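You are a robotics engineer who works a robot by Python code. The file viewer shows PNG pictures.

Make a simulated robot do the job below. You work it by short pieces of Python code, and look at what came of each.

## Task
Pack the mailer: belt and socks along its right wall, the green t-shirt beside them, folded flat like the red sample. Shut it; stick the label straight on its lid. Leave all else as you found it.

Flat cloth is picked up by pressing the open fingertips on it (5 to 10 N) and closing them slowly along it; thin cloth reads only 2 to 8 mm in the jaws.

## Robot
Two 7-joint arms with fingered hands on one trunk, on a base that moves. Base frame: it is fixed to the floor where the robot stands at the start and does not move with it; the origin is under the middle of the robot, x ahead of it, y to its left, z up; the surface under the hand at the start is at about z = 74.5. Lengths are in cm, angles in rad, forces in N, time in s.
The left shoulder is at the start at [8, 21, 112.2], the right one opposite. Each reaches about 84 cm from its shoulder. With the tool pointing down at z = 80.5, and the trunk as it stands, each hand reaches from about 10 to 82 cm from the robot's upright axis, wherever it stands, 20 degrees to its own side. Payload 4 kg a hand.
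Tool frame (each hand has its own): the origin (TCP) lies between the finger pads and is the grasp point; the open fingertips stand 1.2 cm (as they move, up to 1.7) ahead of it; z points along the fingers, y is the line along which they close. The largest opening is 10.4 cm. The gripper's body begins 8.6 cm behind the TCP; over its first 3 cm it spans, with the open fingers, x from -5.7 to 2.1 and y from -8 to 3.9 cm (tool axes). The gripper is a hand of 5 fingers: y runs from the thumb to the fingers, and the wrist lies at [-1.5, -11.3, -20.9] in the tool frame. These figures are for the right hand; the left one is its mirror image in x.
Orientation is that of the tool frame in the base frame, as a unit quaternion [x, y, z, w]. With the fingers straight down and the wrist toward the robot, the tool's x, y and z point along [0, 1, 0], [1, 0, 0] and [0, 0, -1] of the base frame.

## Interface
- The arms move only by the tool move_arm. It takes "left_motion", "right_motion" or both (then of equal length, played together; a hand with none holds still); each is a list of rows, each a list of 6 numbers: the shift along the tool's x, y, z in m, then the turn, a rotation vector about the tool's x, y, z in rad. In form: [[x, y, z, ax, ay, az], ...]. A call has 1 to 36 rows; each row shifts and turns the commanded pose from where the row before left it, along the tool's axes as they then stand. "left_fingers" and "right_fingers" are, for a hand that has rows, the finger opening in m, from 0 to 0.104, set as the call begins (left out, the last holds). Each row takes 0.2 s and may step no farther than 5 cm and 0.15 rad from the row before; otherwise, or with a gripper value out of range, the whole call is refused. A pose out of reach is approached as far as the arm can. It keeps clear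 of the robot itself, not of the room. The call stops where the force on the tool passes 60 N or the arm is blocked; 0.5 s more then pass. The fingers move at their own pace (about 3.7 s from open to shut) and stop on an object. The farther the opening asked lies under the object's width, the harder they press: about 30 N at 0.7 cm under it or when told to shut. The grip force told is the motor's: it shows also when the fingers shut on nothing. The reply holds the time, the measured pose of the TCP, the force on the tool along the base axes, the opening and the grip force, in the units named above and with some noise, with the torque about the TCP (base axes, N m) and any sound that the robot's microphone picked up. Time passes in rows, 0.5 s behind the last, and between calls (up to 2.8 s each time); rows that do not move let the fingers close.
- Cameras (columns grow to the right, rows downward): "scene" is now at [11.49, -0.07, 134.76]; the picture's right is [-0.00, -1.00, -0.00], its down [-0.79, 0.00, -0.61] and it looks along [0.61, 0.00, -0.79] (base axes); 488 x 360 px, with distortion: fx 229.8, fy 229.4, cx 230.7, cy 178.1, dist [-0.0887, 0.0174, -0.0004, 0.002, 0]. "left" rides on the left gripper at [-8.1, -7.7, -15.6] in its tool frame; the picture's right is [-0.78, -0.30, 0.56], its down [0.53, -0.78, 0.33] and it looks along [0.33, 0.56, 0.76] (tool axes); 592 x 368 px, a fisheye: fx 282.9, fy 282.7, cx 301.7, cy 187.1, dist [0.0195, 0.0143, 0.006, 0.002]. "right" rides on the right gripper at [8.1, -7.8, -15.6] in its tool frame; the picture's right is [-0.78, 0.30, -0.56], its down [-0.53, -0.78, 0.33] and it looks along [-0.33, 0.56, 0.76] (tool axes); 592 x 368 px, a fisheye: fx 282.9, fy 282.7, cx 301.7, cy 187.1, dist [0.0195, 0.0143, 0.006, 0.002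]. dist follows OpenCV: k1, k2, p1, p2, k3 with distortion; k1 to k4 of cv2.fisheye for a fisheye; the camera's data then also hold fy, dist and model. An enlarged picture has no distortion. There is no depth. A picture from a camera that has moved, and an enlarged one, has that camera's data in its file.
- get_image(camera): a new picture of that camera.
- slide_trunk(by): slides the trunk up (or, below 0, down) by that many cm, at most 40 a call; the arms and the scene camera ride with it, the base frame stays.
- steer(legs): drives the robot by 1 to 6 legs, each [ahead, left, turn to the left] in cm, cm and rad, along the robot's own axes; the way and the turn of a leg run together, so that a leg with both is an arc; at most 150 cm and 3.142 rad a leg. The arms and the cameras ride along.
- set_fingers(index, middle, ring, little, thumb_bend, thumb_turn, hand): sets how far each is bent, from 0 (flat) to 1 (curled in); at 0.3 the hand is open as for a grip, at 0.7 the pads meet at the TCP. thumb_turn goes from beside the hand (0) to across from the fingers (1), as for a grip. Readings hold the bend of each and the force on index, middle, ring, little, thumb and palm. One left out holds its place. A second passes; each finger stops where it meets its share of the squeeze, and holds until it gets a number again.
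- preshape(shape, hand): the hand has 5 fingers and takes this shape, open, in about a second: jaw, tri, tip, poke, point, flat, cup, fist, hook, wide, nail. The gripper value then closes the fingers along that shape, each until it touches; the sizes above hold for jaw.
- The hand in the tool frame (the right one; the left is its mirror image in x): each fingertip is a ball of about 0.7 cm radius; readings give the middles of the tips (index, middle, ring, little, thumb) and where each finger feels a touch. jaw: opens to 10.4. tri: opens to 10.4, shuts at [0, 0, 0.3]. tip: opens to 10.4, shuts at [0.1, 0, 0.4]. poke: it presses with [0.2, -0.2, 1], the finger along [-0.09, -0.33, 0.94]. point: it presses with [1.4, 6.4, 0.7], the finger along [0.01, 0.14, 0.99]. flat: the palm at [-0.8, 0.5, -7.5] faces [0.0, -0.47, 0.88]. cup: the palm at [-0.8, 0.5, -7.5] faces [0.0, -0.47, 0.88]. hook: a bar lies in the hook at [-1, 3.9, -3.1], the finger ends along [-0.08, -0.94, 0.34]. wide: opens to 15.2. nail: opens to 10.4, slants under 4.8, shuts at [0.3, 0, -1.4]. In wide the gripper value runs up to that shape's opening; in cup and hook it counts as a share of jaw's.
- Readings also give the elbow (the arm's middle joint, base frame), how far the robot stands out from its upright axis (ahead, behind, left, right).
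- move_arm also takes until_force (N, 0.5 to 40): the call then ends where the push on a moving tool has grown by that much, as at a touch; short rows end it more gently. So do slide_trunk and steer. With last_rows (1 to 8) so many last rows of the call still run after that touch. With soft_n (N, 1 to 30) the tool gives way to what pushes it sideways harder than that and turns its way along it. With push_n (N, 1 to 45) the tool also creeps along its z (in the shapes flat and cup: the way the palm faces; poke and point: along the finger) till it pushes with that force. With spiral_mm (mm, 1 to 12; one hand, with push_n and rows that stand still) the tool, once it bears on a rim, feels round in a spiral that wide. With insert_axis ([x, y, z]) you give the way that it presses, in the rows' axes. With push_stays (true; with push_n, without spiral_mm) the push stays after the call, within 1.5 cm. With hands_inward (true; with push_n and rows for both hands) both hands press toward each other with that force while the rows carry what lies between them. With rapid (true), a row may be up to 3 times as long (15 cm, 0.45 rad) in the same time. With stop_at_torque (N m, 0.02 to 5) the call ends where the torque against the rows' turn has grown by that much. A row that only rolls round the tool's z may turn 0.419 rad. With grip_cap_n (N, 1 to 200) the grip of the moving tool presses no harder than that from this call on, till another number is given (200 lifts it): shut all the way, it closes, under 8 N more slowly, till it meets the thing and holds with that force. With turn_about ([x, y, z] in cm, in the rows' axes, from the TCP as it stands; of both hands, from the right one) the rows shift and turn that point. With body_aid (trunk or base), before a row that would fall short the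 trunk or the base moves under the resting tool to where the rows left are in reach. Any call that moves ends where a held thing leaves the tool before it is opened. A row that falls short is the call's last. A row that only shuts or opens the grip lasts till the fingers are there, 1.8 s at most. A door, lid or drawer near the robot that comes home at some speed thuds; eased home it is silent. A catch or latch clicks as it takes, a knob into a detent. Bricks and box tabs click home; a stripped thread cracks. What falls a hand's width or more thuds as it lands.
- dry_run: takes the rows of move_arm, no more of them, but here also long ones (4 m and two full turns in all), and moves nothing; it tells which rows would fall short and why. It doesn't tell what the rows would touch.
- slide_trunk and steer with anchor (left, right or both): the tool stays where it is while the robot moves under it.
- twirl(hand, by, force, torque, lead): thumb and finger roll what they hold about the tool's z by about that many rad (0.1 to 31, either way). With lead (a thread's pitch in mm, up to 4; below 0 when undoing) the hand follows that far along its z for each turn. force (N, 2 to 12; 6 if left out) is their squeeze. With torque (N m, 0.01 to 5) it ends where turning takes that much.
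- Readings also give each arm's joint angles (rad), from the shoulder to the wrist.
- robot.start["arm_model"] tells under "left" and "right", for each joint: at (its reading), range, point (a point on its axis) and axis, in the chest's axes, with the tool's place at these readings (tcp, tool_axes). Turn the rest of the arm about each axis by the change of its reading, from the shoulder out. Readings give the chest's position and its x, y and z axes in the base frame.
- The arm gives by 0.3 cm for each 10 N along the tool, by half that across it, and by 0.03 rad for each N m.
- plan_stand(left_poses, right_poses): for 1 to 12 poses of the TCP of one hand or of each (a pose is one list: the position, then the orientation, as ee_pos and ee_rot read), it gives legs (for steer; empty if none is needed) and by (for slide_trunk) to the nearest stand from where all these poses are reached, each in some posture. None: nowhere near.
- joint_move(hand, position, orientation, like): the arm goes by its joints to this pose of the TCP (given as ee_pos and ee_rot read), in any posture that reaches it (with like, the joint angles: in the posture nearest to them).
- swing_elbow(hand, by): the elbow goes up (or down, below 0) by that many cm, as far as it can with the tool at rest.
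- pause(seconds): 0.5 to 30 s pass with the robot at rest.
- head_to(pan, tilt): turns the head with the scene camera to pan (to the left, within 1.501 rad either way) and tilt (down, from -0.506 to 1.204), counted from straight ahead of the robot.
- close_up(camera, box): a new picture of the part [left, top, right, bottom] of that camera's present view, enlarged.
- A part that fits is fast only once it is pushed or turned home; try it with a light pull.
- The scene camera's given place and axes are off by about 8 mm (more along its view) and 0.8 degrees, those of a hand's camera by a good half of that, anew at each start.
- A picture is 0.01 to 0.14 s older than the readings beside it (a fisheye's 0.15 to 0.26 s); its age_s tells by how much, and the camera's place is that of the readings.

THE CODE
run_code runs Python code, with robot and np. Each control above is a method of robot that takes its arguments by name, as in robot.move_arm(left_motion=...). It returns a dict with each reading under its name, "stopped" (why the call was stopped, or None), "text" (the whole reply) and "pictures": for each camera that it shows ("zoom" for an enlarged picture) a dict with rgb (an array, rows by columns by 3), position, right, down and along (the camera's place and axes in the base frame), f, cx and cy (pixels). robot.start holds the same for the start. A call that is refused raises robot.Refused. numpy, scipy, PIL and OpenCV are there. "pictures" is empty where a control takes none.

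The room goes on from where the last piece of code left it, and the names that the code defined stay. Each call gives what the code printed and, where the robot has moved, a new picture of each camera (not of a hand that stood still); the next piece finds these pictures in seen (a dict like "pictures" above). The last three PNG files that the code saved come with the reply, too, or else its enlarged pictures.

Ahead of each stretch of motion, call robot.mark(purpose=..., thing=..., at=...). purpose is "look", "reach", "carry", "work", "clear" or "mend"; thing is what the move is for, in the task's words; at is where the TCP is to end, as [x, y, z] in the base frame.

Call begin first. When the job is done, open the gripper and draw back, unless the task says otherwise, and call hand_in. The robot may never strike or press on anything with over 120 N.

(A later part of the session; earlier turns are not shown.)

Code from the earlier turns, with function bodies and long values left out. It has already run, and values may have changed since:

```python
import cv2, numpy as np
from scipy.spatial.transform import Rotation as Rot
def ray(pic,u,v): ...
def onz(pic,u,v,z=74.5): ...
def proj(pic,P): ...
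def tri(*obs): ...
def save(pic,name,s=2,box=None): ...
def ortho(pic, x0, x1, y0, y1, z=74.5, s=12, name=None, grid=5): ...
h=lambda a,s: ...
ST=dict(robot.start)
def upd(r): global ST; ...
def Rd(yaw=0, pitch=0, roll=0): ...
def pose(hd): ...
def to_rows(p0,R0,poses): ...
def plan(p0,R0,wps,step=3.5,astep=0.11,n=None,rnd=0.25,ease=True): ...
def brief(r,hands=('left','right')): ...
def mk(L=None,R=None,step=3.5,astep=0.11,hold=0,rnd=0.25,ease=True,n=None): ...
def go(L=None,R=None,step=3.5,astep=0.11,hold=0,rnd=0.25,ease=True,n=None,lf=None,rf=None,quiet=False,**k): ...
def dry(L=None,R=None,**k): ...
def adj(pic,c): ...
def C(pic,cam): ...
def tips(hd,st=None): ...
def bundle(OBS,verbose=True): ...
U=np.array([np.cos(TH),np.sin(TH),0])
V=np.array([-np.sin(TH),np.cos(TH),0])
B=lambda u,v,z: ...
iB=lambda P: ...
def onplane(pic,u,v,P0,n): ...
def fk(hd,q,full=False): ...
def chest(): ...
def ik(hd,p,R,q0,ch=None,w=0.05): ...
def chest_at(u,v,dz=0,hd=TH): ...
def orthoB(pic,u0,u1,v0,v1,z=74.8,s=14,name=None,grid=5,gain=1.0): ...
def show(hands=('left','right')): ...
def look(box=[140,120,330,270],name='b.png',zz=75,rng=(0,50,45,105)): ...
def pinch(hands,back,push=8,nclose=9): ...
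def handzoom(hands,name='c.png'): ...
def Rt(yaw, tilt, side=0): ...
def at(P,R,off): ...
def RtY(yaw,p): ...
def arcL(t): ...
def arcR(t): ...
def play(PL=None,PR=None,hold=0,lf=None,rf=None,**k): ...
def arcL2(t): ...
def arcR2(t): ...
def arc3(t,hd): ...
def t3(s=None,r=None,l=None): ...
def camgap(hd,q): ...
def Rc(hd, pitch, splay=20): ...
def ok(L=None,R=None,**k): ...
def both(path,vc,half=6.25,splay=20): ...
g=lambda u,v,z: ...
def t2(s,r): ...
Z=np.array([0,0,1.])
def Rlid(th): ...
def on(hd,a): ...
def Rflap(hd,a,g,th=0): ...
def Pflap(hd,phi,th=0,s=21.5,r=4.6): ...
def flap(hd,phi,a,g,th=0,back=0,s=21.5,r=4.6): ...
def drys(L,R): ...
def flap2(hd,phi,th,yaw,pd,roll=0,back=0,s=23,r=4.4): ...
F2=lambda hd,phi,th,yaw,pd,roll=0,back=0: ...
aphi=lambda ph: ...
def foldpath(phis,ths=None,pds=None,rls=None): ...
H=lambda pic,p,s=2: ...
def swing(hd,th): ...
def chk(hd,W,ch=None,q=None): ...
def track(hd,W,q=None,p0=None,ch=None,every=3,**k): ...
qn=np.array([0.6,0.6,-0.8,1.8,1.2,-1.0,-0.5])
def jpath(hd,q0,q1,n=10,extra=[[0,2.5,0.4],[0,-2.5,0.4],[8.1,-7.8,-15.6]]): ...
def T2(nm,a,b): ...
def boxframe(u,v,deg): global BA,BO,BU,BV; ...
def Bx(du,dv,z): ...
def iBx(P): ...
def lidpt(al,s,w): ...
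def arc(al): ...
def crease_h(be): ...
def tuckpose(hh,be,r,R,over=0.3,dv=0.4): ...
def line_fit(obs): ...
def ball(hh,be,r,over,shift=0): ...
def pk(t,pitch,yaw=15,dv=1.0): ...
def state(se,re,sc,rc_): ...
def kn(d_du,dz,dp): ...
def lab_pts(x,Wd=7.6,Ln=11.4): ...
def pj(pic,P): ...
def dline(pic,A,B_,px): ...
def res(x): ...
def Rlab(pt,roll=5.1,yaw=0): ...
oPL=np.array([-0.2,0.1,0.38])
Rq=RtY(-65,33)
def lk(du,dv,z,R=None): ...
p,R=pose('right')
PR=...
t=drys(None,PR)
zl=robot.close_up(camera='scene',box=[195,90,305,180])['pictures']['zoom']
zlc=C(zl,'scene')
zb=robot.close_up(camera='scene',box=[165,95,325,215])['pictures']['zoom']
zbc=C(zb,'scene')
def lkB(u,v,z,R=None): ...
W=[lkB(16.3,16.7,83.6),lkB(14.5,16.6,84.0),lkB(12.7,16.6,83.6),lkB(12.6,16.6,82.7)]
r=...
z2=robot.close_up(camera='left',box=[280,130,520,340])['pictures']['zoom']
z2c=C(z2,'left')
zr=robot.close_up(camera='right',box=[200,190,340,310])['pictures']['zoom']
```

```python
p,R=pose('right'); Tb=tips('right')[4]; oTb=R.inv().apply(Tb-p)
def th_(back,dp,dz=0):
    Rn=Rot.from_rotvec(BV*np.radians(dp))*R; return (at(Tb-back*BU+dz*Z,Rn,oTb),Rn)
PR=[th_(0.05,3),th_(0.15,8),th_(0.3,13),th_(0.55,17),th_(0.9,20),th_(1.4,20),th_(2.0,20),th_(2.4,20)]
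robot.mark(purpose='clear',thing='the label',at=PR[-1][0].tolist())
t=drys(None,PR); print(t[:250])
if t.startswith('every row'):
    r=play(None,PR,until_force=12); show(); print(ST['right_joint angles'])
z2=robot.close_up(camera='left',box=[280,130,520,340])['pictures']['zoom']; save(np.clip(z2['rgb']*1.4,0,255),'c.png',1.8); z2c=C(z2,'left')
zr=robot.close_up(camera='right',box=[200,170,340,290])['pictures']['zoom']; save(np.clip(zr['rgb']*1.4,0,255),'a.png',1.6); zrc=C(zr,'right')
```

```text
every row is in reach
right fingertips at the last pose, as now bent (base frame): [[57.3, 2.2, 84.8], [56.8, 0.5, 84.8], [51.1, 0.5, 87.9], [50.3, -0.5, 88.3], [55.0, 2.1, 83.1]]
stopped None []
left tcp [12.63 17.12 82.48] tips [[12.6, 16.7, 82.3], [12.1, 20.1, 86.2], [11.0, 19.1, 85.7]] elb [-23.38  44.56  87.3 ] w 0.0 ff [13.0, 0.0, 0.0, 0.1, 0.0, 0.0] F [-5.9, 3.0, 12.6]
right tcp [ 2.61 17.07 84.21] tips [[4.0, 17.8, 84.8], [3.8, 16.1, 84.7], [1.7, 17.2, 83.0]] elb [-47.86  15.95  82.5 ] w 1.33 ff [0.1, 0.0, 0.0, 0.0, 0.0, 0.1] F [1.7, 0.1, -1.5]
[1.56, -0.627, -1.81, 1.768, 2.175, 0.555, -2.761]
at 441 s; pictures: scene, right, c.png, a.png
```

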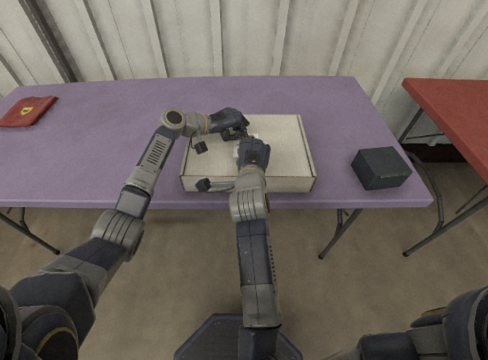

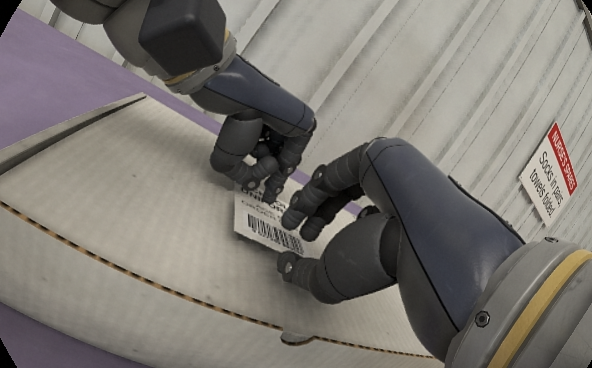

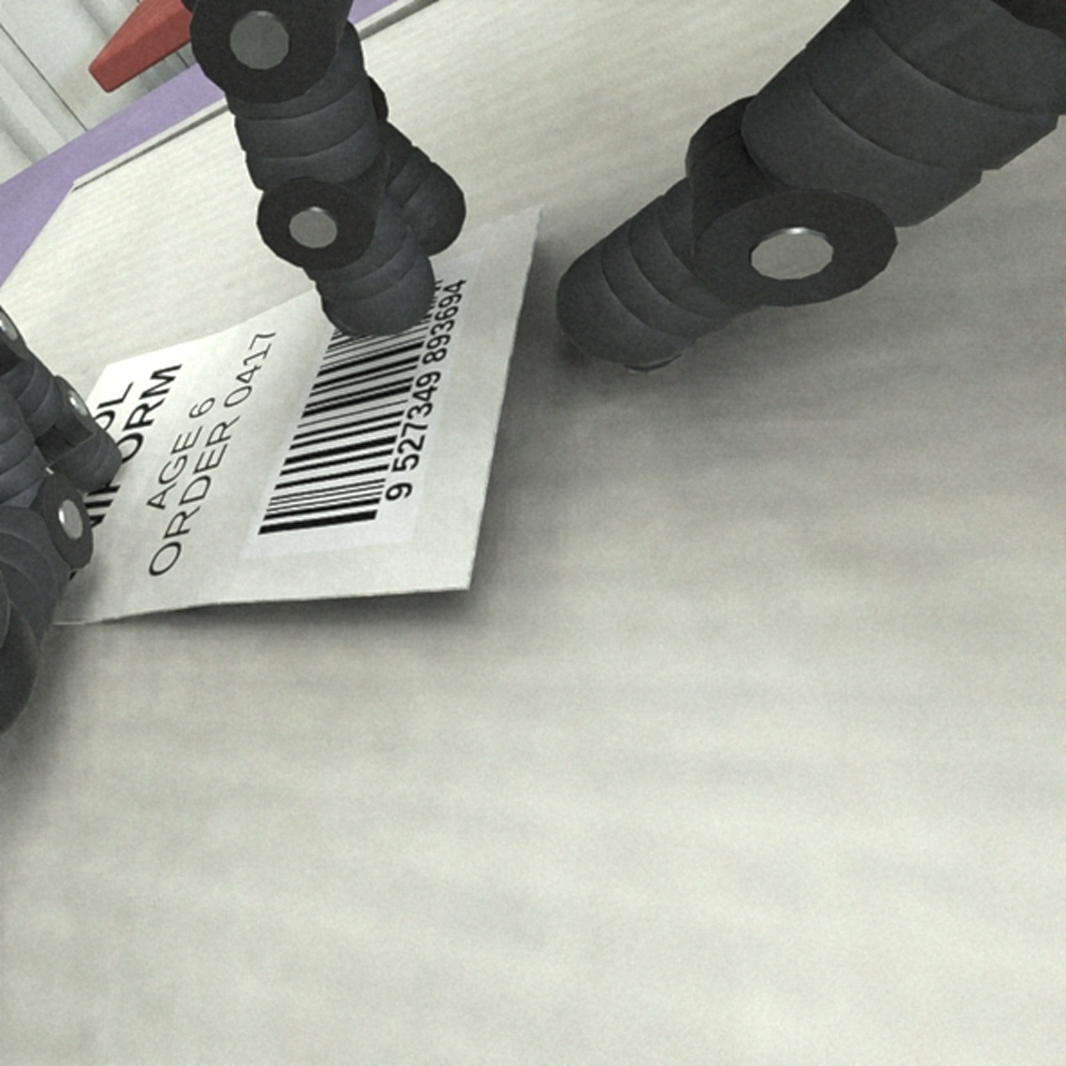

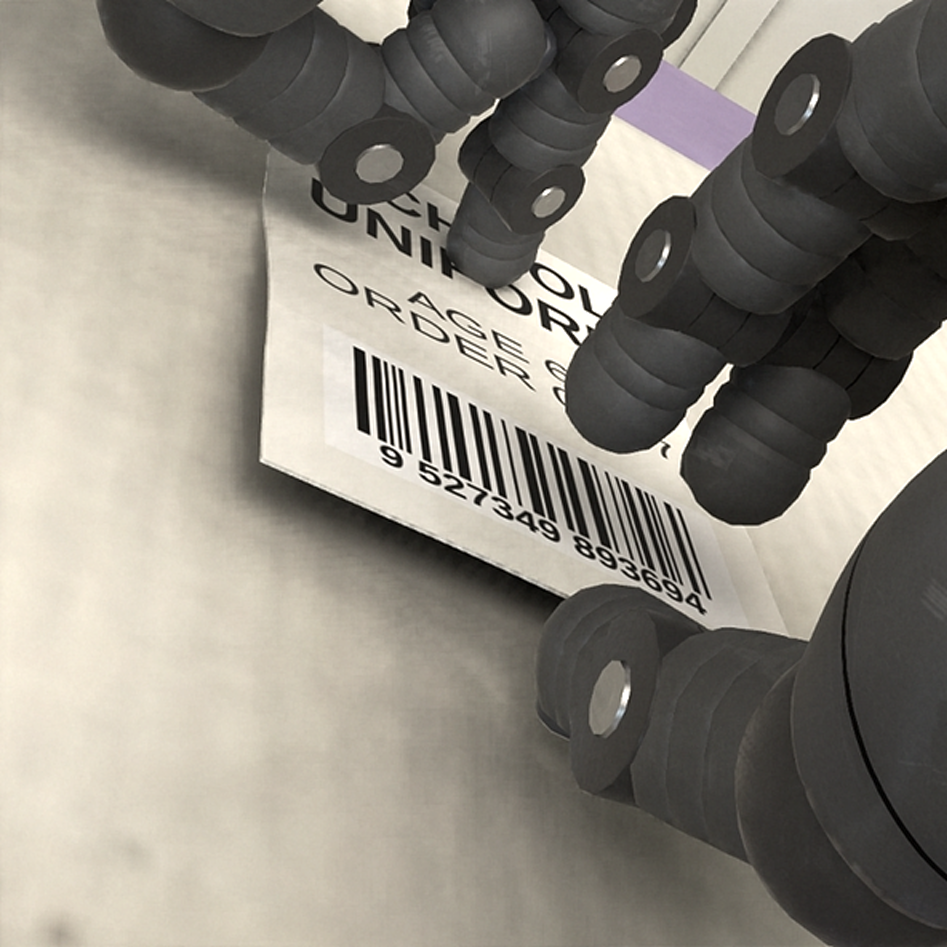

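```python
oP=np.array([0.2,0.1,0.38]); Rr=RtY(35,33)
def rk(u,v,z,R=None):
    R=R or Rr; return (at(B(u,v,z),R,oP),R)
p,R=pose('right')
W=[(p+[0,0,3]-0.5*BU,R),rk(4,5.5,87.5),rk(5,4,86)]
robot.mark(purpose='reach',thing='the mailer, to steady it',at=rk(5,4,82.2)[0].tolist())
print(drys(None,W+[rk(5,4,81.5)])[:250])
if ok(R=W,step=2.5):
    r=go(R=W,step=2.5,quiet=True); print(r['stopped'])
    r=upd(robot.preshape(shape='poke',hand='right')); show(); print(ST['right_joint angles'],ST['right_bend'])
```

```text
right hand would fall short: row 2, 3, 4 (row 2: joint 1, 7 at its end (1 is at the shoulder); short by 9.7 cm and 0.593 rad; another posture of the arm reaches the last pose; with body_aid the robot looks for a place from which the rows are in reach
right hand would fall short: row 4, 5, 6, 7, 8, 9 (row 4: joint 1, 7 at its end (1 is at the shoulder); short by 1.7 cm and 0.105 rad; another posture of the arm reaches the last pose; with body_aid the robot looks for a place from which the rows are in reach)
right fingertips at the last pose, as now bent (base frame): [[56.1, -10.5, 86.7], [56.9, -12.1, 86.8], [52.9, -15.5, 90.7], [53.0, -16.7, 91.1], [54.3, -12.2, 85.3]]
at 441 s; pictures: scene
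```

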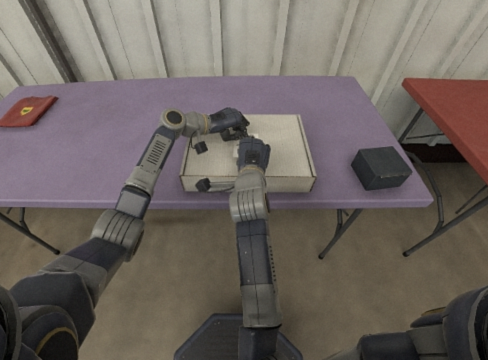

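```python
for yw,pt,v in((0,40,6),(-10,40,6),(8,40,7),(0,45,7),(15,35,7)):
    Rr=RtY(yw,pt); W=[(p+[0,0,2.5]-0.5*BU,R),rk(4,v,86.5),rk(4,v,81.5)]
    print(yw,pt,v,drys(None,W)[:130].replace('\n',' '))
q0=track('right',[(p+[0,0,4]-1.5*BU,R)],every=20)
qT=chk('right',[rk(2,2,90,RtY(30,35))],q=qn); jpath('right',q0,qT,extra=[[0,-1.5,0.4],[0,-6,-9],[8.1,-7.8,-15.6]])
```

```text
0 40 6 right hand would fall short: row 2, 3 (row 2: joint 1, 7 at its end (1 is at the shoulder); short by 4.6 cm and 0.052 rad; another
-10 40 6 every row is in reach right fingertips at the last pose, as now bent (base frame): [[56.0, -9.1, 82.3], [55.4, -10.8, 82.4], [49.8
8 40 7 right hand would fall short: row 2, 3 (row 2: joint 1, 7 at its end (1 is at the shoulder); short by 5.7 cm and 0.14 rad; another 
0 45 7 right hand would fall short: row 2 (row 2: joint 1, 7 at its end (1 is at the shoulder); short by 2.1 cm and 0.035 rad; another po
15 35 7 right hand would fall short: row 2, 3 (row 2: joint 1, 7 at its end (1 is at the shoulder); short by 7.1 cm and 0.244 rad; another
   r 0 [ 1.9 17.1 86.2] [ 1.57 -0.65 -1.84  1.81  2.19  0.61 -2.82] 0.0 elb [-48.  17.  83.] wr [-20.  17.  95.] gap 11.5
   r 1 [ 1.1 17.1 88.2] [ 1.56 -0.68 -1.87  1.86  2.2   0.66 -2.87] 0.0 elb [-48.  17.  83.] wr [-21.  17.  97.] gap 11.5
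   r [ 1.8  1.7 90.3] [ 0.85  0.52 -0.69  1.88  0.93 -1.09 -0.4 ] 0.0 elb [-38. -12.  80.] wr [-16. -10. 101.] gap 11.5
0.0 [ 1.1 17.1 88.2] [[0.0, 17.0, 87.0], [-9.0, 18.0, 91.0], [-14.0, 26.0, 96.0]] 11.5
0.1 [ 1.7 13.6 87.8] [[1.0, 14.0, 86.0], [-9.0, 15.0, 89.0], [-14.0, 24.0, 93.0]] 11.5
0.2 [ 2.1 11.2 88.5] [[2.0, 11.0, 87.0], [-9.0, 13.0, 88.0], [-14.0, 21.0, 91.0]] 11.5
0.3 [ 2.3 10.  89.6] [[2.0, 10.0, 88.0], [-8.0, 10.0, 88.0], [-15.0, 19.0, 90.0]] 11.5
0.4 [ 2.2  9.8 90.5] [[2.0, 10.0, 89.0], [-8.0, 9.0, 88.0], [-16.0, 16.0, 89.0]] 11.5
0.5 [ 1.9 10.  90.8] [[2.0, 10.0, 89.0], [-8.0, 7.0, 88.0], [-17.0, 13.0, 88.0]] 11.5
0.6 [ 1.5 10.  90.4] [[1.0, 10.0, 89.0], [-8.0, 6.0, 89.0], [-18.0, 10.0, 89.0]] 11.5
0.7 [ 1.2  9.3 89.7] [[1.0, 9.0, 88.0], [-8.0, 4.0, 89.0], [-18.0, 7.0, 90.0]] 11.5
0.8 [ 1.2  7.6 89.1] [[1.0, 7.0, 88.0], [-8.0, 2.0, 90.0], [-18.0, 5.0, 92.0]] 11.5
0.9 [ 1.4  5.  89.1] [[1.0, 4.0, 88.0], [-7.0, -1.0, 92.0], [-17.0, 3.0, 95.0]] 11.5
1.0 [ 1.8  1.7 90.3] [[1.0, 1.0, 89.0], [-7.0, -3.0, 94.0], [-15.0, 1.0, 99.0]] 11.5
at 441 s; pictures: scene
```

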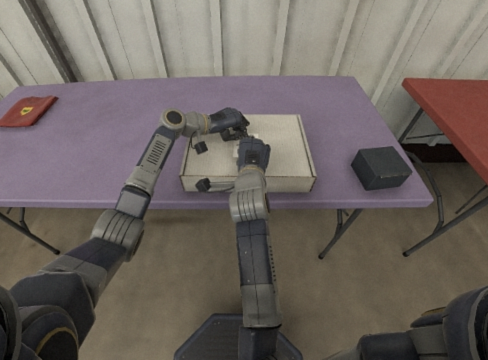

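```python
Rr=RtY(30,35); tg=rk(3,3,88.5)
qT=chk('right',[tg],q=qT)
r=go(R=[(p+[0,0,4]-1.5*BU,R)],step=2,quiet=True); print(r['stopped'])
r=upd(robot.joint_move(hand='right',position=tg[0].tolist(),orientation=tg[1].as_quat().tolist(),like=qT.tolist())); print(r['stopped'],ST['right_joint angles'])
r=upd(robot.preshape(shape='poke',hand='right'))
r=go(R=[rk(3,3,84)],step=1.2,quiet=True); show(); print(ST['right_bend'])
```

```text
r [ 2.8  2.7 88.8] [ 0.82  0.5  -0.71  1.84  0.91 -1.04 -0.42] 0.0 elb [-38. -12.  80.] wr [-15.  -9.  99.] gap 11.5
None
Traceback (most recent call last):
  File "code177", line 4, in <module>
    r=upd(robot.joint_move(hand='right',position=tg[0].tolist(),orientation=tg[1].as_quat().tolist(),like=qT.tolist())); print(r['stopped'],ST['right_joint angles'])
          ~~~~~~~~~~~~~~~~^^^^^^^^^^^^^^^^^^^^^^^^^^^^^^^^^^^^^^^^^^^^^^^^^^^^^^^^^^^^^^^^^^^^^^^^^^^^^^^^^^^^^^^^^^^^
Refused: it found no way there; nothing moved
at 442 s; pictures: scene, right
```

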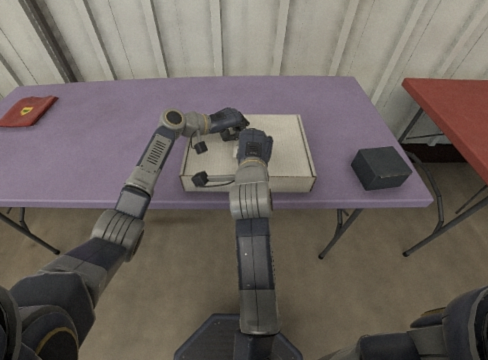

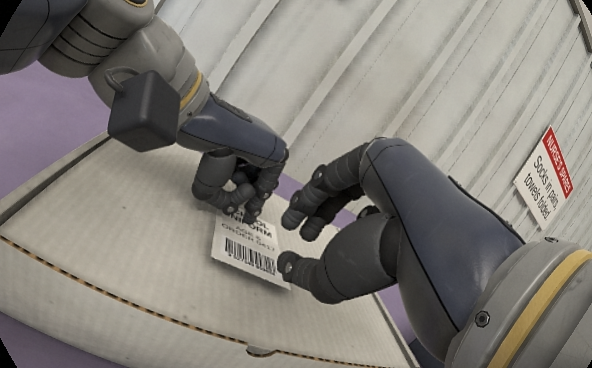

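```python
Rr=RtY(-14,40)
W=[rk(3.5,9,88),rk(4,5,85.5)]
t=drys(None,W+[rk(4,5,81.3),rk(3,7,86),rk(-6,14,85),rk(-6,16,79,RtY(-8,55)),rk(-1,16,79,RtY(-8,55))]); print(t[:250])
if ok(R=W,step=2.5):
    r=go(R=W,step=2.5,quiet=True); print(r['stopped'])
    r=upd(robot.preshape(shape='poke',hand='right')); show(); print(ST['right_joint angles'],ST['right_bend'])
```

```text
every row is in reach
right fingertips at the last pose, as now bent (base frame): [[53.1, 1.8, 79.9], [52.5, 0.1, 80.0], [46.2, 0.7, 81.7], [45.3, -0.1, 82.0], [51.2, 1.6, 77.7]]
None
left tcp [12.63 17.15 82.46] tips [[12.6, 16.7, 82.2], [12.1, 20.2, 86.1], [11.0, 19.1, 85.7]] elb [-23.4   44.66  87.3 ] w 0.0 ff [12.9, 0.0, 0.1, 0.1, 0.0, 0.1] F [-5.7, 3.9, 12.6]
right tcp [ 3.64  4.78 85.71] tips [[4.2, 4.9, 85.6], [0.4, 4.7, 89.0], [1.6, 6.5, 88.7]] elb [-44.64  13.77  81.1 ] w 0.0 ff [0.1, 0.0, 0.0, 0.0, 0.0, 0.0] F [0.3, -1.3, -1.0]
[1.77, -0.539, -1.827, 1.894, 2.41, 0.642, -2.99] [0.7, 0.92, 0.92, 0.93, 1.0, 0.94]
at 445 s; pictures: scene, right
```

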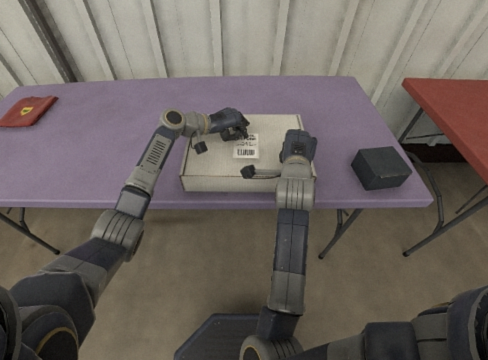

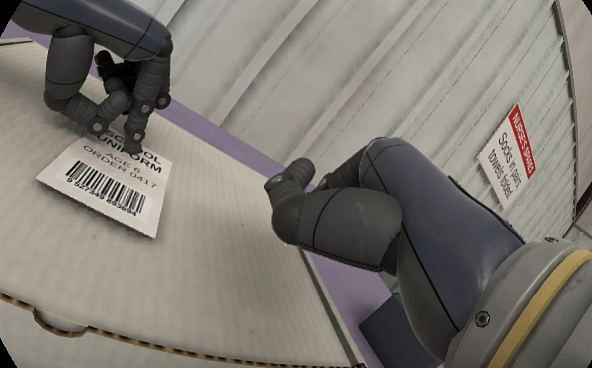

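```python
W=[rk(4,5,82.6),rk(4,5,81.2)]
if ok(R=W,step=0.8):
    r=go(R=W,step=0.8,quiet=True,hold=2); print(r['stopped'],ST['right_mean force']); show(['right'])
pl,Rl_=pose('left'); t0=iB(tips('left')[0]); print(t0)
def lp_(u,v): return (pl+(u-t0[0])*U+(v-t0[1])*V+(0.45+0.012*(u-t0[0]))*Z,Rl_)
W=[lp_(t0[0]-0.3,t0[1]),lp_(4.6,16.85)]
robot.mark(purpose='work',thing='the label',at=W[-1][0].tolist())
if ok(L=W,step=0.8):
    r=go(L=W,step=0.8,rnd=0.1,quiet=True); print(r['stopped']); show()
zr=robot.close_up(camera='right',box=[10,90,210,290])['pictures']['zoom']; save(np.clip(zr['rgb']*1.3,0,255),'a.png',1.8); zrc=C(zr,'right')
zl=robot.close_up(camera='scene',box=[165,95,325,215])['pictures']['zoom']; save(zl,'b.png',2.5); zlc=C(zl,'scene')
```

```text
None [-3.04, -0.79, 13.11]
right tcp [ 3.49  4.99 82.29] tips [[3.8, 5.1, 82.1], [-0.0, 4.9, 85.6], [0.8, 6.3, 85.1]] elb [-46.33  10.65  79.5 ] w 0.0 ff [14.3, 0.1, 0.0, 0.1, 0.0, 0.1] F [-2.7, -0.6, 13.2]
[12.59 16.68 82.17]
None
left tcp [ 4.71 17.17 82.39] tips [[4.7, 16.7, 82.1], [4.2, 20.2, 86.1], [3.1, 19.1, 85.6]] elb [-29.28  46.38  82.6 ] w 0.0 ff [6.2, 0.1, 0.1, 0.1, 0.0, 0.1] F [-1.4, -0.1, 6.6]
right tcp [ 3.51  5.01 82.27] tips [[3.9, 5.1, 82.2], [-0.0, 4.9, 85.6], [0.8, 6.3, 85.1]] elb [-46.33  10.65  79.5 ] w 0.0 ff [14.4, 0.1, 0.0, 0.0, 0.0, 0.0] F [-4.3, 0.4, 13.2]
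at 450 s; pictures: scene, right, left, a.png, b.png
```

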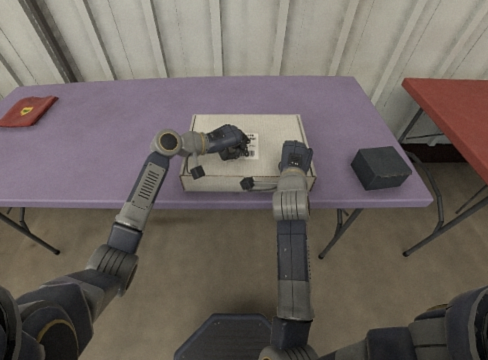

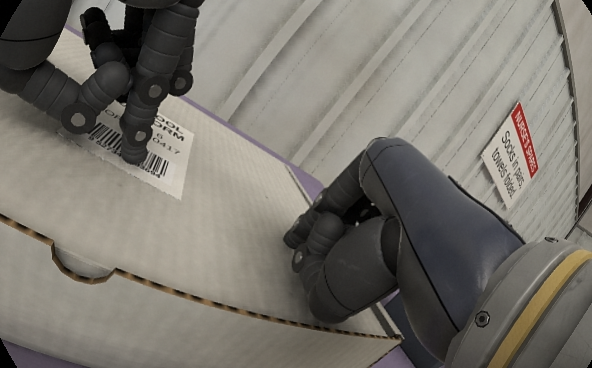

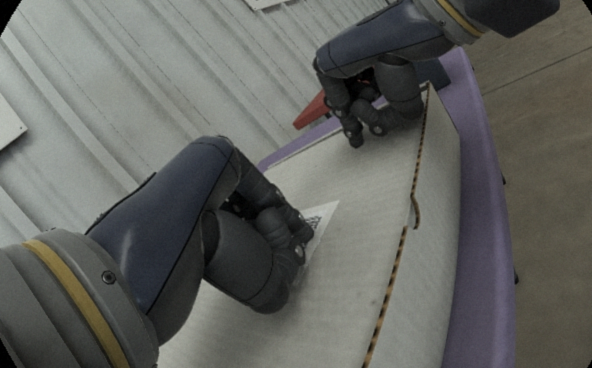

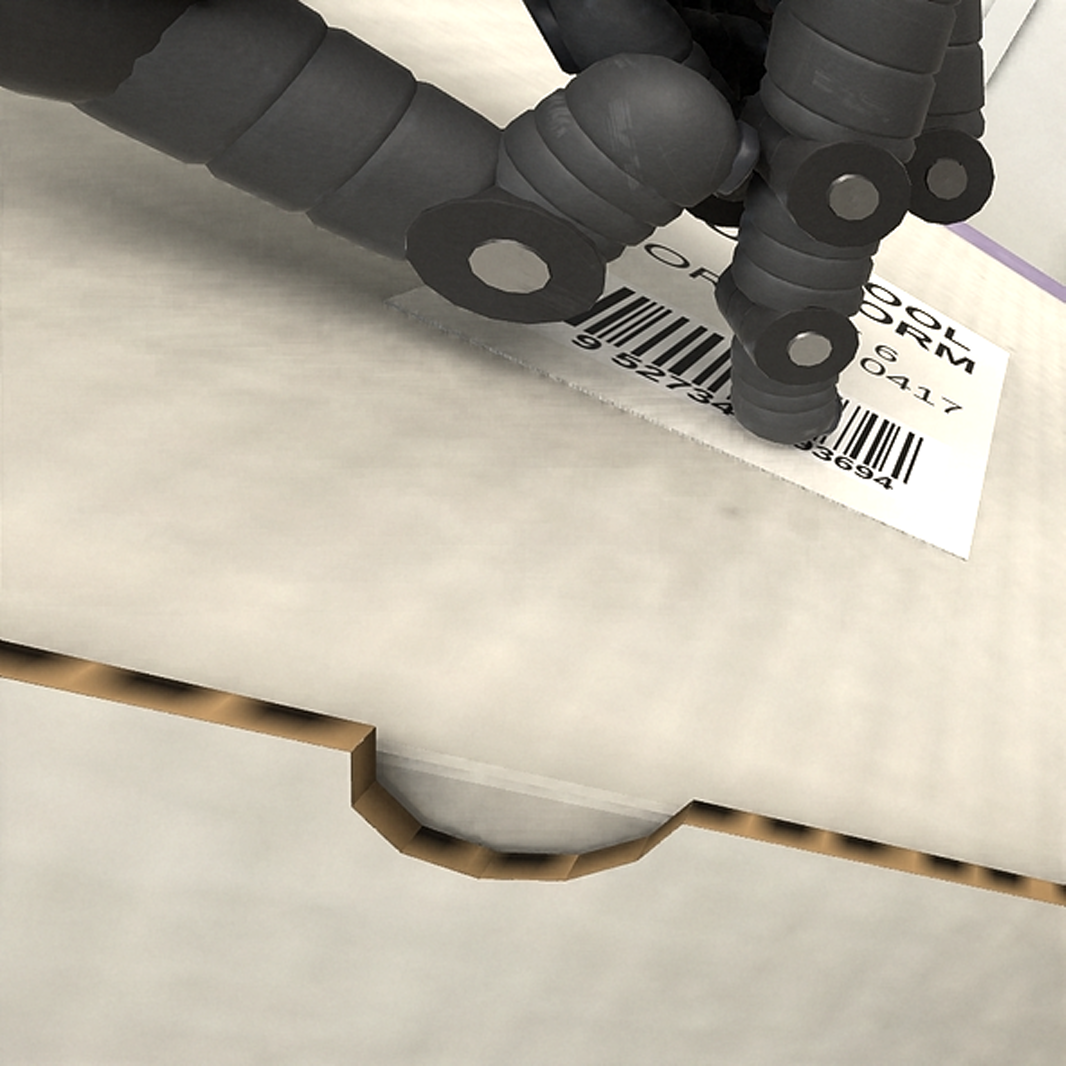

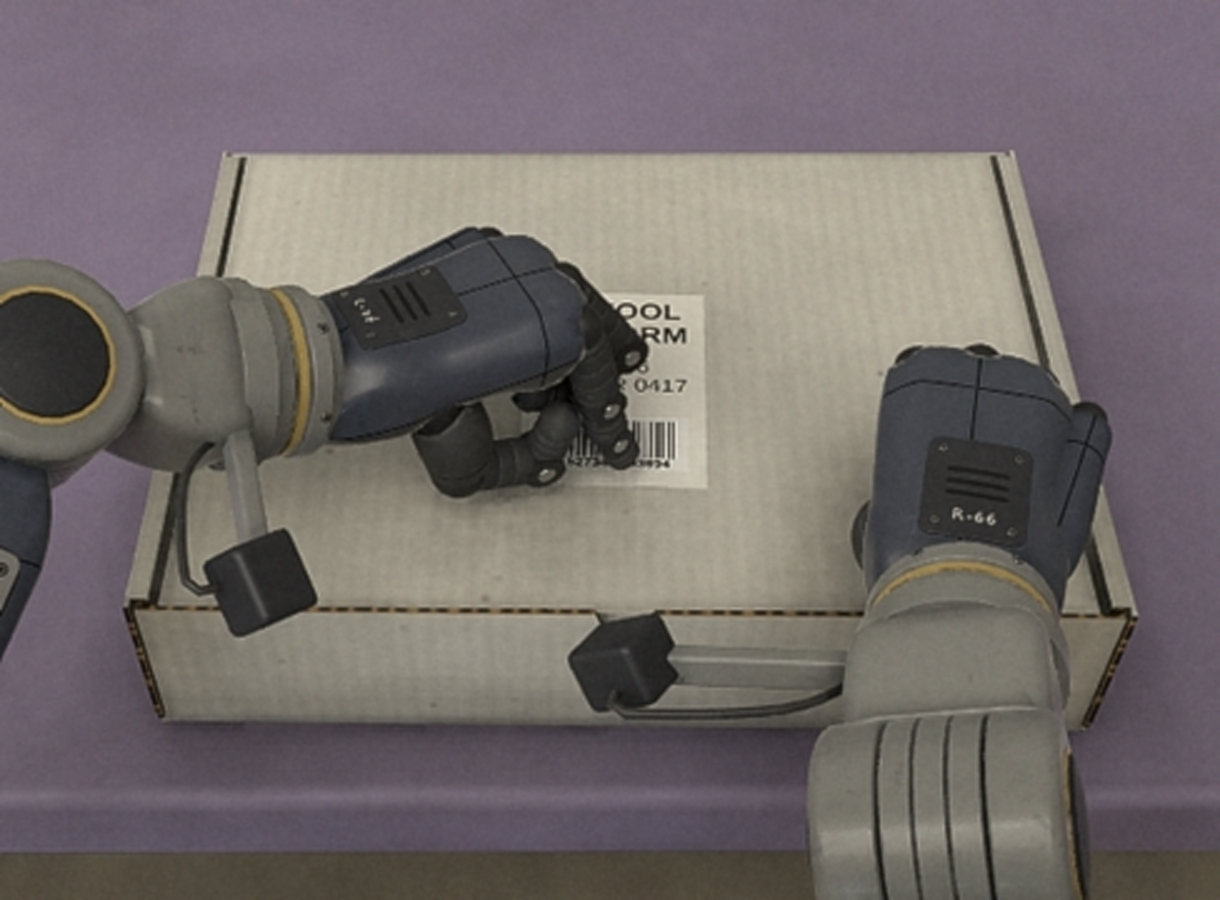

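```python
import inspect
show()
print(iB(tips('left')[0]), iB(tips('right')[0]))
z=robot.close_up(camera='scene',box=[165,95,325,215])
```

```text
left tcp [ 4.71 17.17 82.39] tips [[4.7, 16.7, 82.1], [4.2, 20.2, 86.1], [3.1, 19.1, 85.6]] elb [-29.28  46.38  82.6 ] w 0.0 ff [6.2, 0.1, 0.1, 0.1, 0.0, 0.1] F [-1.4, -0.1, 6.6]
right tcp [ 3.51  5.01 82.27] tips [[3.9, 5.1, 82.2], [-0.0, 4.9, 85.6], [0.8, 6.3, 85.1]] elb [-46.33  10.65  79.5 ] w 0.0 ff [14.4, 0.1, 0.0, 0.0, 0.0, 0.0] F [-4.3, 0.4, 13.2]
[ 4.72 16.67 82.11] [ 3.89  5.14 82.17]
at 450 s; pictures: 592_zoom.png
```

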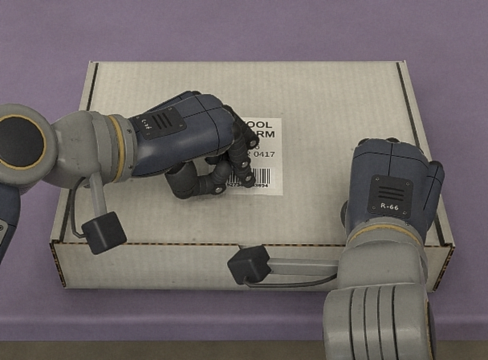

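```python
pl,Rl_=pose('left'); t0=iB(tips('left')[0])
def wp(u,v,dz=0): 
    du=u-t0[0]; dv=v-t0[1]
    return (pl+du*U+dv*V+(0.012*du+dz)*Z,Rl_)
W=[wp(4.6,19.5,-0.08),wp(13.9,19.4,-0.08),wp(13.8,13.8,-0.08),wp(4.5,14.0,-0.08)]
kw=mk(W,None,1.2,0.11,0,0.1,True,None)
print(len(kw['left_motion']))
print(robot.dry_run(**kw)['text'][:400])
```

```text
24
every row is in reach
left fingertips at the last pose, as now bent (base frame): [[57.1, -1.7, 81.7], [57.4, 1.8, 85.6], [58.8, 2.9, 86.1], [59.8, 3.6, 86.6], [56.0, 1.1, 85.1]]
at 450 s; pictures: scene
```

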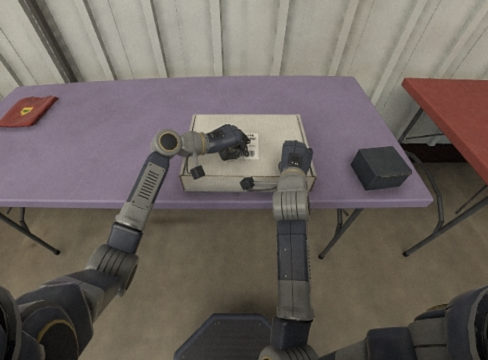

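```python
robot.mark(purpose='work',thing='label',at=list(map(float,W[-1][0])))
r=go(L=W,step=1.2,rnd=0.1)
show()
z=robot.close_up(camera='scene',box=[165,95,325,215])
```

```text
t 455.3 stopped: None
  left p [57.24 -1.09 82.38] y [ 0.19 -0.81  0.55] z [ 0.13 -0.54 -0.83] F [0.3, 0.0, 7.5] w 0.0 g 0.0 ff [6.4, 0.0, 0.1, 0.1, 0.0, 0.0] elb [31.0, 36.0, 82.6]
left tcp [ 4.52 14.52 82.38] tips [[4.5, 14.0, 82.1], [4.0, 17.5, 86.1], [2.9, 16.5, 85.6]] elb [-28.86  45.34  82.6 ] w 0.0 ff [6.4, 0.0, 0.1, 0.1, 0.0, 0.0] F [0.3, 0.0, 7.5]
right tcp [ 3.54  5.04 82.23] tips [[4.1, 5.1, 82.1], [0.0, 4.9, 85.5], [0.8, 6.3, 85.1]] elb [-46.33  10.65  79.4 ] w 0.0 ff [13.7, 0.0, 0.0, 0.0, 0.1, 0.0] F [-3.2, 0.8, 12.2]
at 455 s; pictures: scene, left, 596_zoom.png
```

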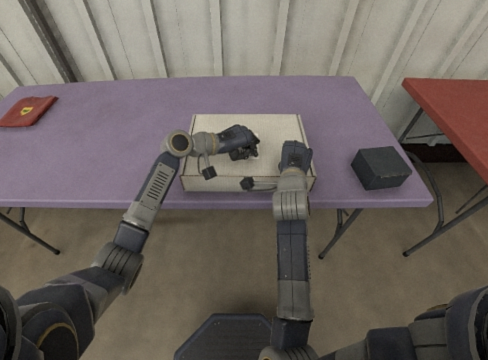

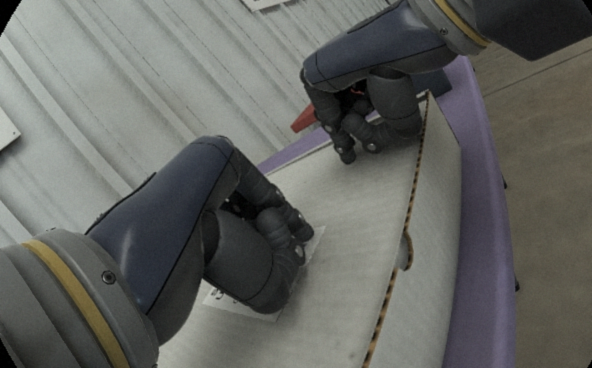

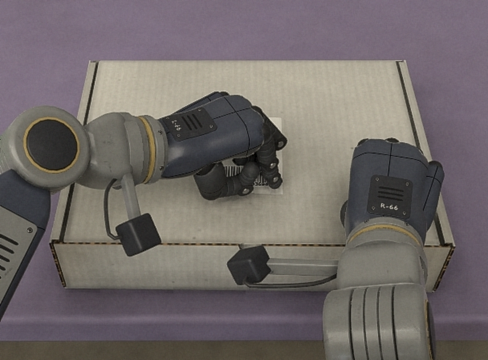

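```python
W=[lkB(4.5,14.0,85.0),lkB(3,20,89),lkB(-4,34,93,RtY(-45,33))]
if ok(L=W,step=3):
    robot.mark(purpose='clear',thing='label',at=list(map(float,W[-1][0])))
    r=go(L=W,step=3)
show()
z=robot.close_up(camera='scene',box=[165,95,325,215])
```

```text
t 458.6 stopped: None
  left p [53.03 19.95 92.91] y [ 0.46 -0.71  0.54] z [ 0.29 -0.46 -0.84] F [-3.5, -0.6, 1.8] w 0.0 g 0.1 ff [0.0, 0.1, 0.0, 0.0, 0.1, 0.1] elb [25.3, 42.5, 80.5]
left tcp [-3.97 34.22 92.91] tips [[-4.0, 33.9, 92.6], [-5.4, 36.9, 96.6], [-6.1, 35.5, 96.2]] elb [-35.78  50.51  80.5 ] w 0.0 ff [0.0, 0.1, 0.0, 0.0, 0.1, 0.1] F [-3.5, -0.6, 1.8]
right tcp [ 3.53  5.05 82.21] tips [[4.1, 5.1, 82.1], [-0.0, 4.9, 85.5], [0.8, 6.3, 85.1]] elb [-46.33  10.65  79.5 ] w 0.0 ff [13.5, 0.0, 0.1, 0.0, 0.0, 0.1] F [-4.2, 0.5, 11.8]
at 459 s; pictures: scene, left, 600_zoom.png
```

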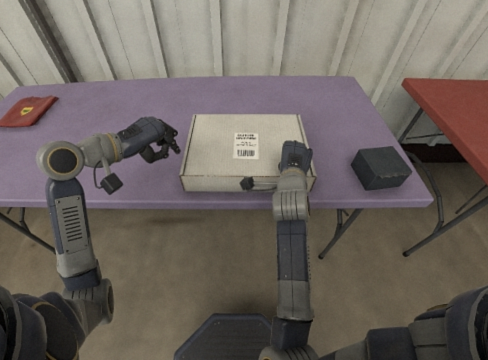

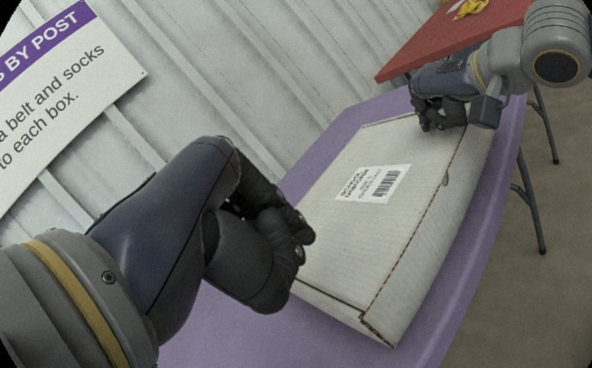

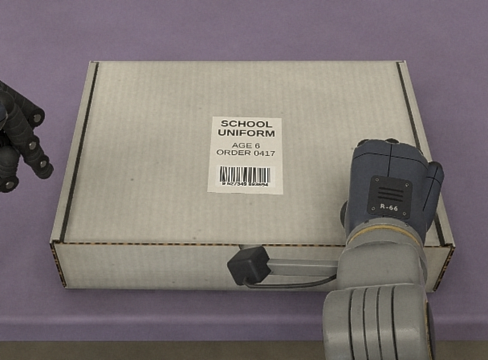

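```python
z=robot.close_up(camera='left',box=[320,140,430,220])
z2=robot.close_up(camera='scene',box=[215,122,279,170])
```

```text
at 459 s; pictures: 602_zoom.png, 603_zoom.png
```

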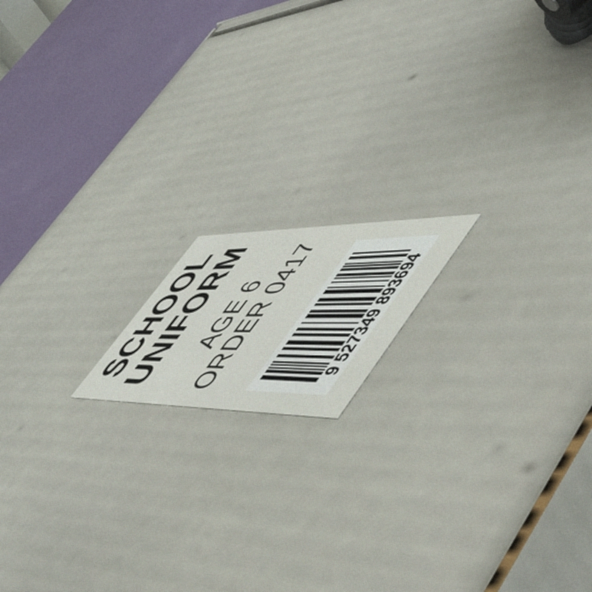

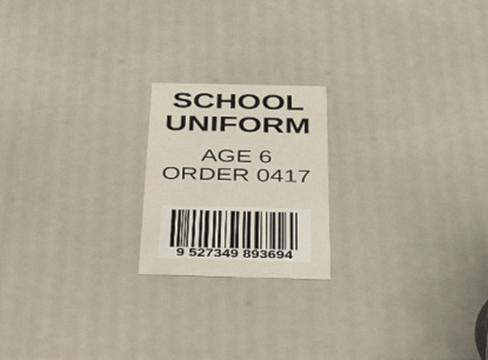

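```python
Rp=RtY(-8,55)
W=[rk(3.5,6,86),rk(-6,14,85),rk(-6,15,78.6,Rp)]
W2=W+[rk(-1.2,15,78.6,Rp)]
if ok(R=W2,step=3):
    robot.mark(purpose='mend',thing='mailer',at=list(map(float,W[-1][0])))
    r=go(R=W,step=3)
show()
z=robot.close_up(camera='scene',box=[165,95,325,215])
```

```text
t 461.9 stopped: None
  right p [46.81  1.39 78.09] y [ 0.55 -0.2   0.81] z [ 0.76 -0.28 -0.59] F [0.8, -0.9, -2.0] w 0.0 g 0.1 ff [0.1, 0.0, 0.0, 0.0, 0.0, 0.0] elb [-4.6, -0.9, 79.0]
left tcp [-3.9  34.14 92.85] tips [[-4.0, 33.8, 92.6], [-5.3, 36.8, 96.6], [-6.0, 35.4, 96.1]] elb [-35.78  50.51  80.5 ] w 0.0 ff [0.0, 0.0, 0.0, 0.0, 0.0, 0.0] F [-4.8, -2.9, 1.1]
right tcp [-6.2  14.77 78.09] tips [[-5.9, 15.0, 78.0], [-10.4, 14.5, 80.5], [-9.6, 15.9, 80.2]] elb [-56.01   1.85  79.  ] w 0.0 ff [0.1, 0.0, 0.0, 0.0, 0.0, 0.0] F [0.8, -0.9, -2.0]
at 462 s; pictures: scene, right, 606_zoom.png
```

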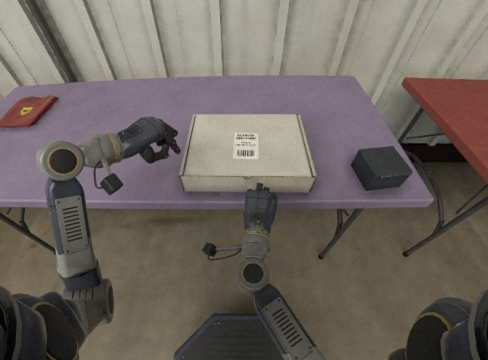

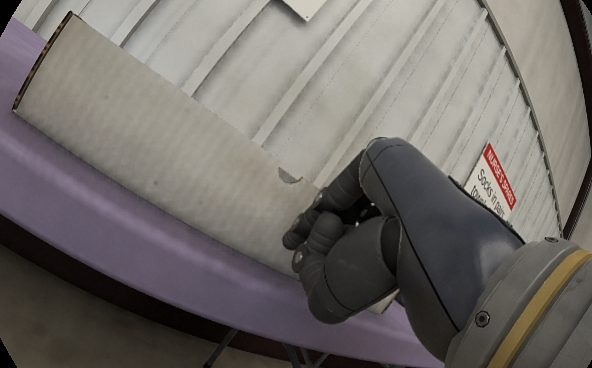

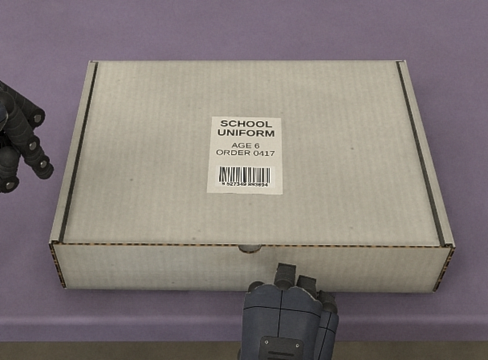

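```python
W=[rk(-1.1,15.2,78.5,Rp)]
robot.mark(purpose='mend',thing='mailer',at=list(map(float,W[-1][0])))
r=go(R=W,step=0.6,until_force=18)
show(('right',))
z=robot.close_up(camera='scene',box=[165,95,325,215])
```

```text
t 464.5 stopped: None
  right p [51.46  0.62 78.67] y [ 0.54 -0.2   0.82] z [ 0.77 -0.28 -0.57] F [0.0, 2.1, -2.1] w 0.0 g 0.0 ff [0.8, 0.1, 0.0, 0.1, 0.0, 0.0] elb [1.9, -5.8, 77.2]
right tcp [-1.49 14.99 78.67] tips [[-1.2, 15.2, 78.5], [-5.7, 14.7, 81.0], [-4.9, 16.1, 80.7]] elb [-48.63  -1.6   77.2 ] w 0.0 ff [0.8, 0.1, 0.0, 0.1, 0.0, 0.0] F [0.0, 2.1, -2.1]
at 465 s; pictures: scene, right, 609_zoom.png
```

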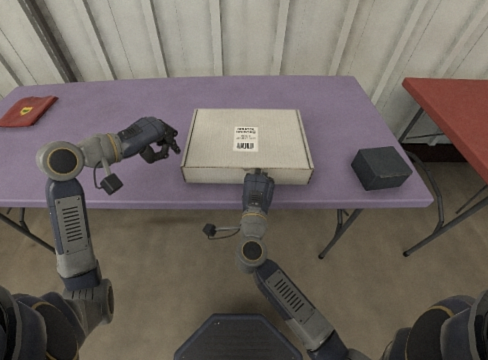

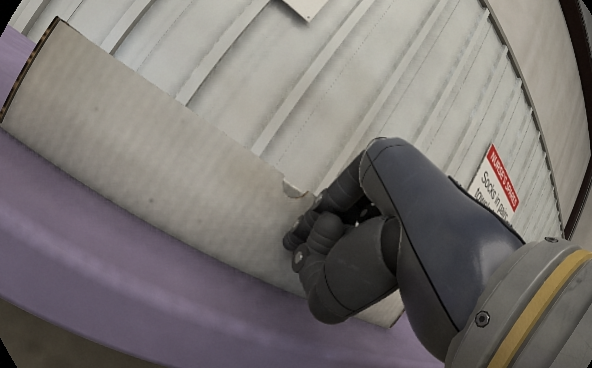

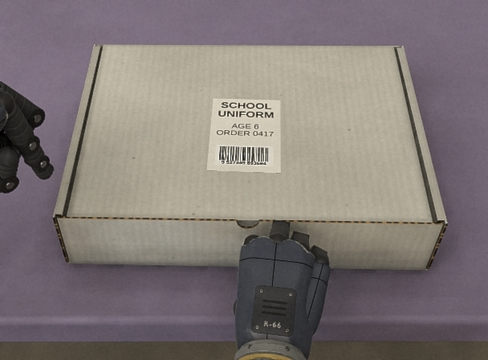

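```python
WR=[rk(-6,14.5,79.5,Rp),rk(-10,4,92,RtY(-8,50))]
WL=[lkB(-6,36,94,RtY(-40,35)),lkB(-11,41,96,RtY(-28,40))]
print(ok(L=WL,R=WR,step=3))
```

```text
True
at 465 s; pictures: scene
```

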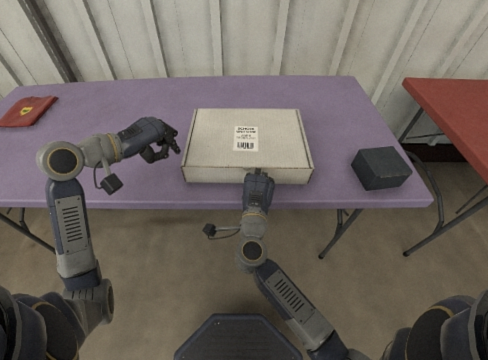

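```python
robot.mark(purpose='clear',thing='mailer',at=list(map(float,WR[-1][0])))
r=go(L=WL,R=WR,step=3)
if r['stopped'] is None:
    upd(robot.preshape(shape='jaw',hand='right')); upd(robot.preshape(shape='jaw',hand='left'))
show()
z=robot.close_up(camera='scene',box=[165,90,325,210])
```

```text
t 468.4 stopped: None
  left p [47.34 28.44 96.3 ] y [ 0.59 -0.5   0.64] z [ 0.49 -0.41 -0.77] F [-4.3, -1.2, 1.7] w 0.0 g 0.0 ff [0.0, 0.0, 0.0, 0.1, 0.1, 0.0] elb [18.8, 40.7, 78.0]
  right p [40.51 -8.45 92.15] y [ 0.6  -0.21  0.77] z [ 0.72 -0.26 -0.64] F [1.4, 1.8, -4.6] w 0.0 g 0.1 ff [0.0, 0.0, 0.1, 0.0, 0.1, 0.0] elb [-6.9, -0.5, 80.0]
left tcp [-11.27  41.38  96.31] tips [[-7.5, 38.7, 99.7], [-6.9, 40.2, 99.5], [-14.9, 43.4, 92.4]] elb [-41.77  47.4   78.1 ] w 9.54 ff [0.0, 0.1, 0.0, 0.0, 0.0, 0.0] F [-3.7, -0.3, 2.0]
right tcp [-10.31   3.83  92.14] tips [[-6.3, 3.9, 96.3], [-6.4, 2.1, 96.4], [-13.9, 4.3, 87.5]] elb [-58.34   1.76  80.  ] w 9.77 ff [0.0, 0.0, 0.0, 0.1, 0.0, 0.0] F [1.3, 1.8, -4.6]
at 470 s; pictures: scene, right, left, 616_zoom.png
```

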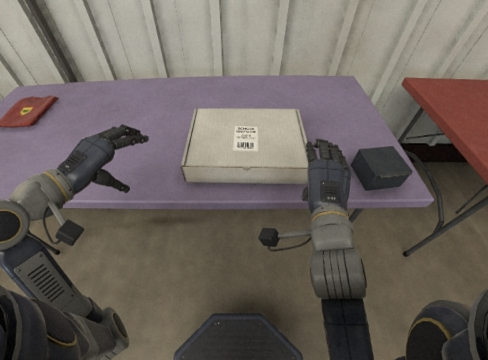

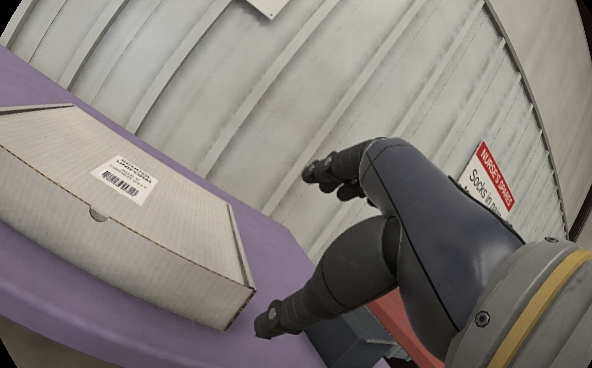

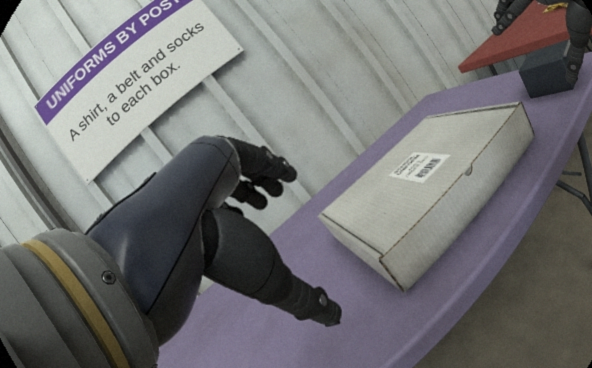

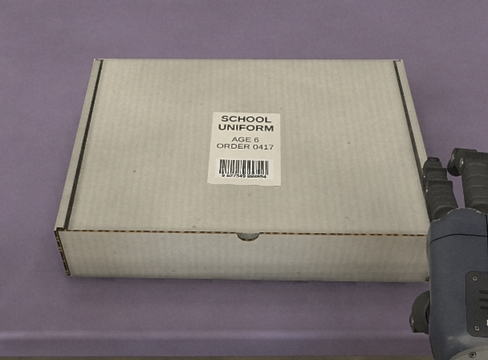

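```python
z=robot.close_up(camera='right',box=[60,120,260,300])
zz=robot.close_up(camera='scene',box=[165,90,325,210])['pictures']['zoom']
c=C(zz,'scene')
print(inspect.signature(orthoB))
orthoB(c,-6,34,-5,42,z=81.6,s=20,name='a.png',gain=1.2)
from PIL import Image
im=Image.fromarray(robot.start['pictures']['scene']['rgb']).resize((976,720)); im.save('b.png')
s=robot.get_image(camera='scene')['pictures']['scene']; Image.fromarray(s['rgb']).resize((976,720)).save('c.png')
```

```text
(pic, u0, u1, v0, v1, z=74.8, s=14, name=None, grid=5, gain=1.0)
at 474 s; pictures: a.png, b.png, c.png
```

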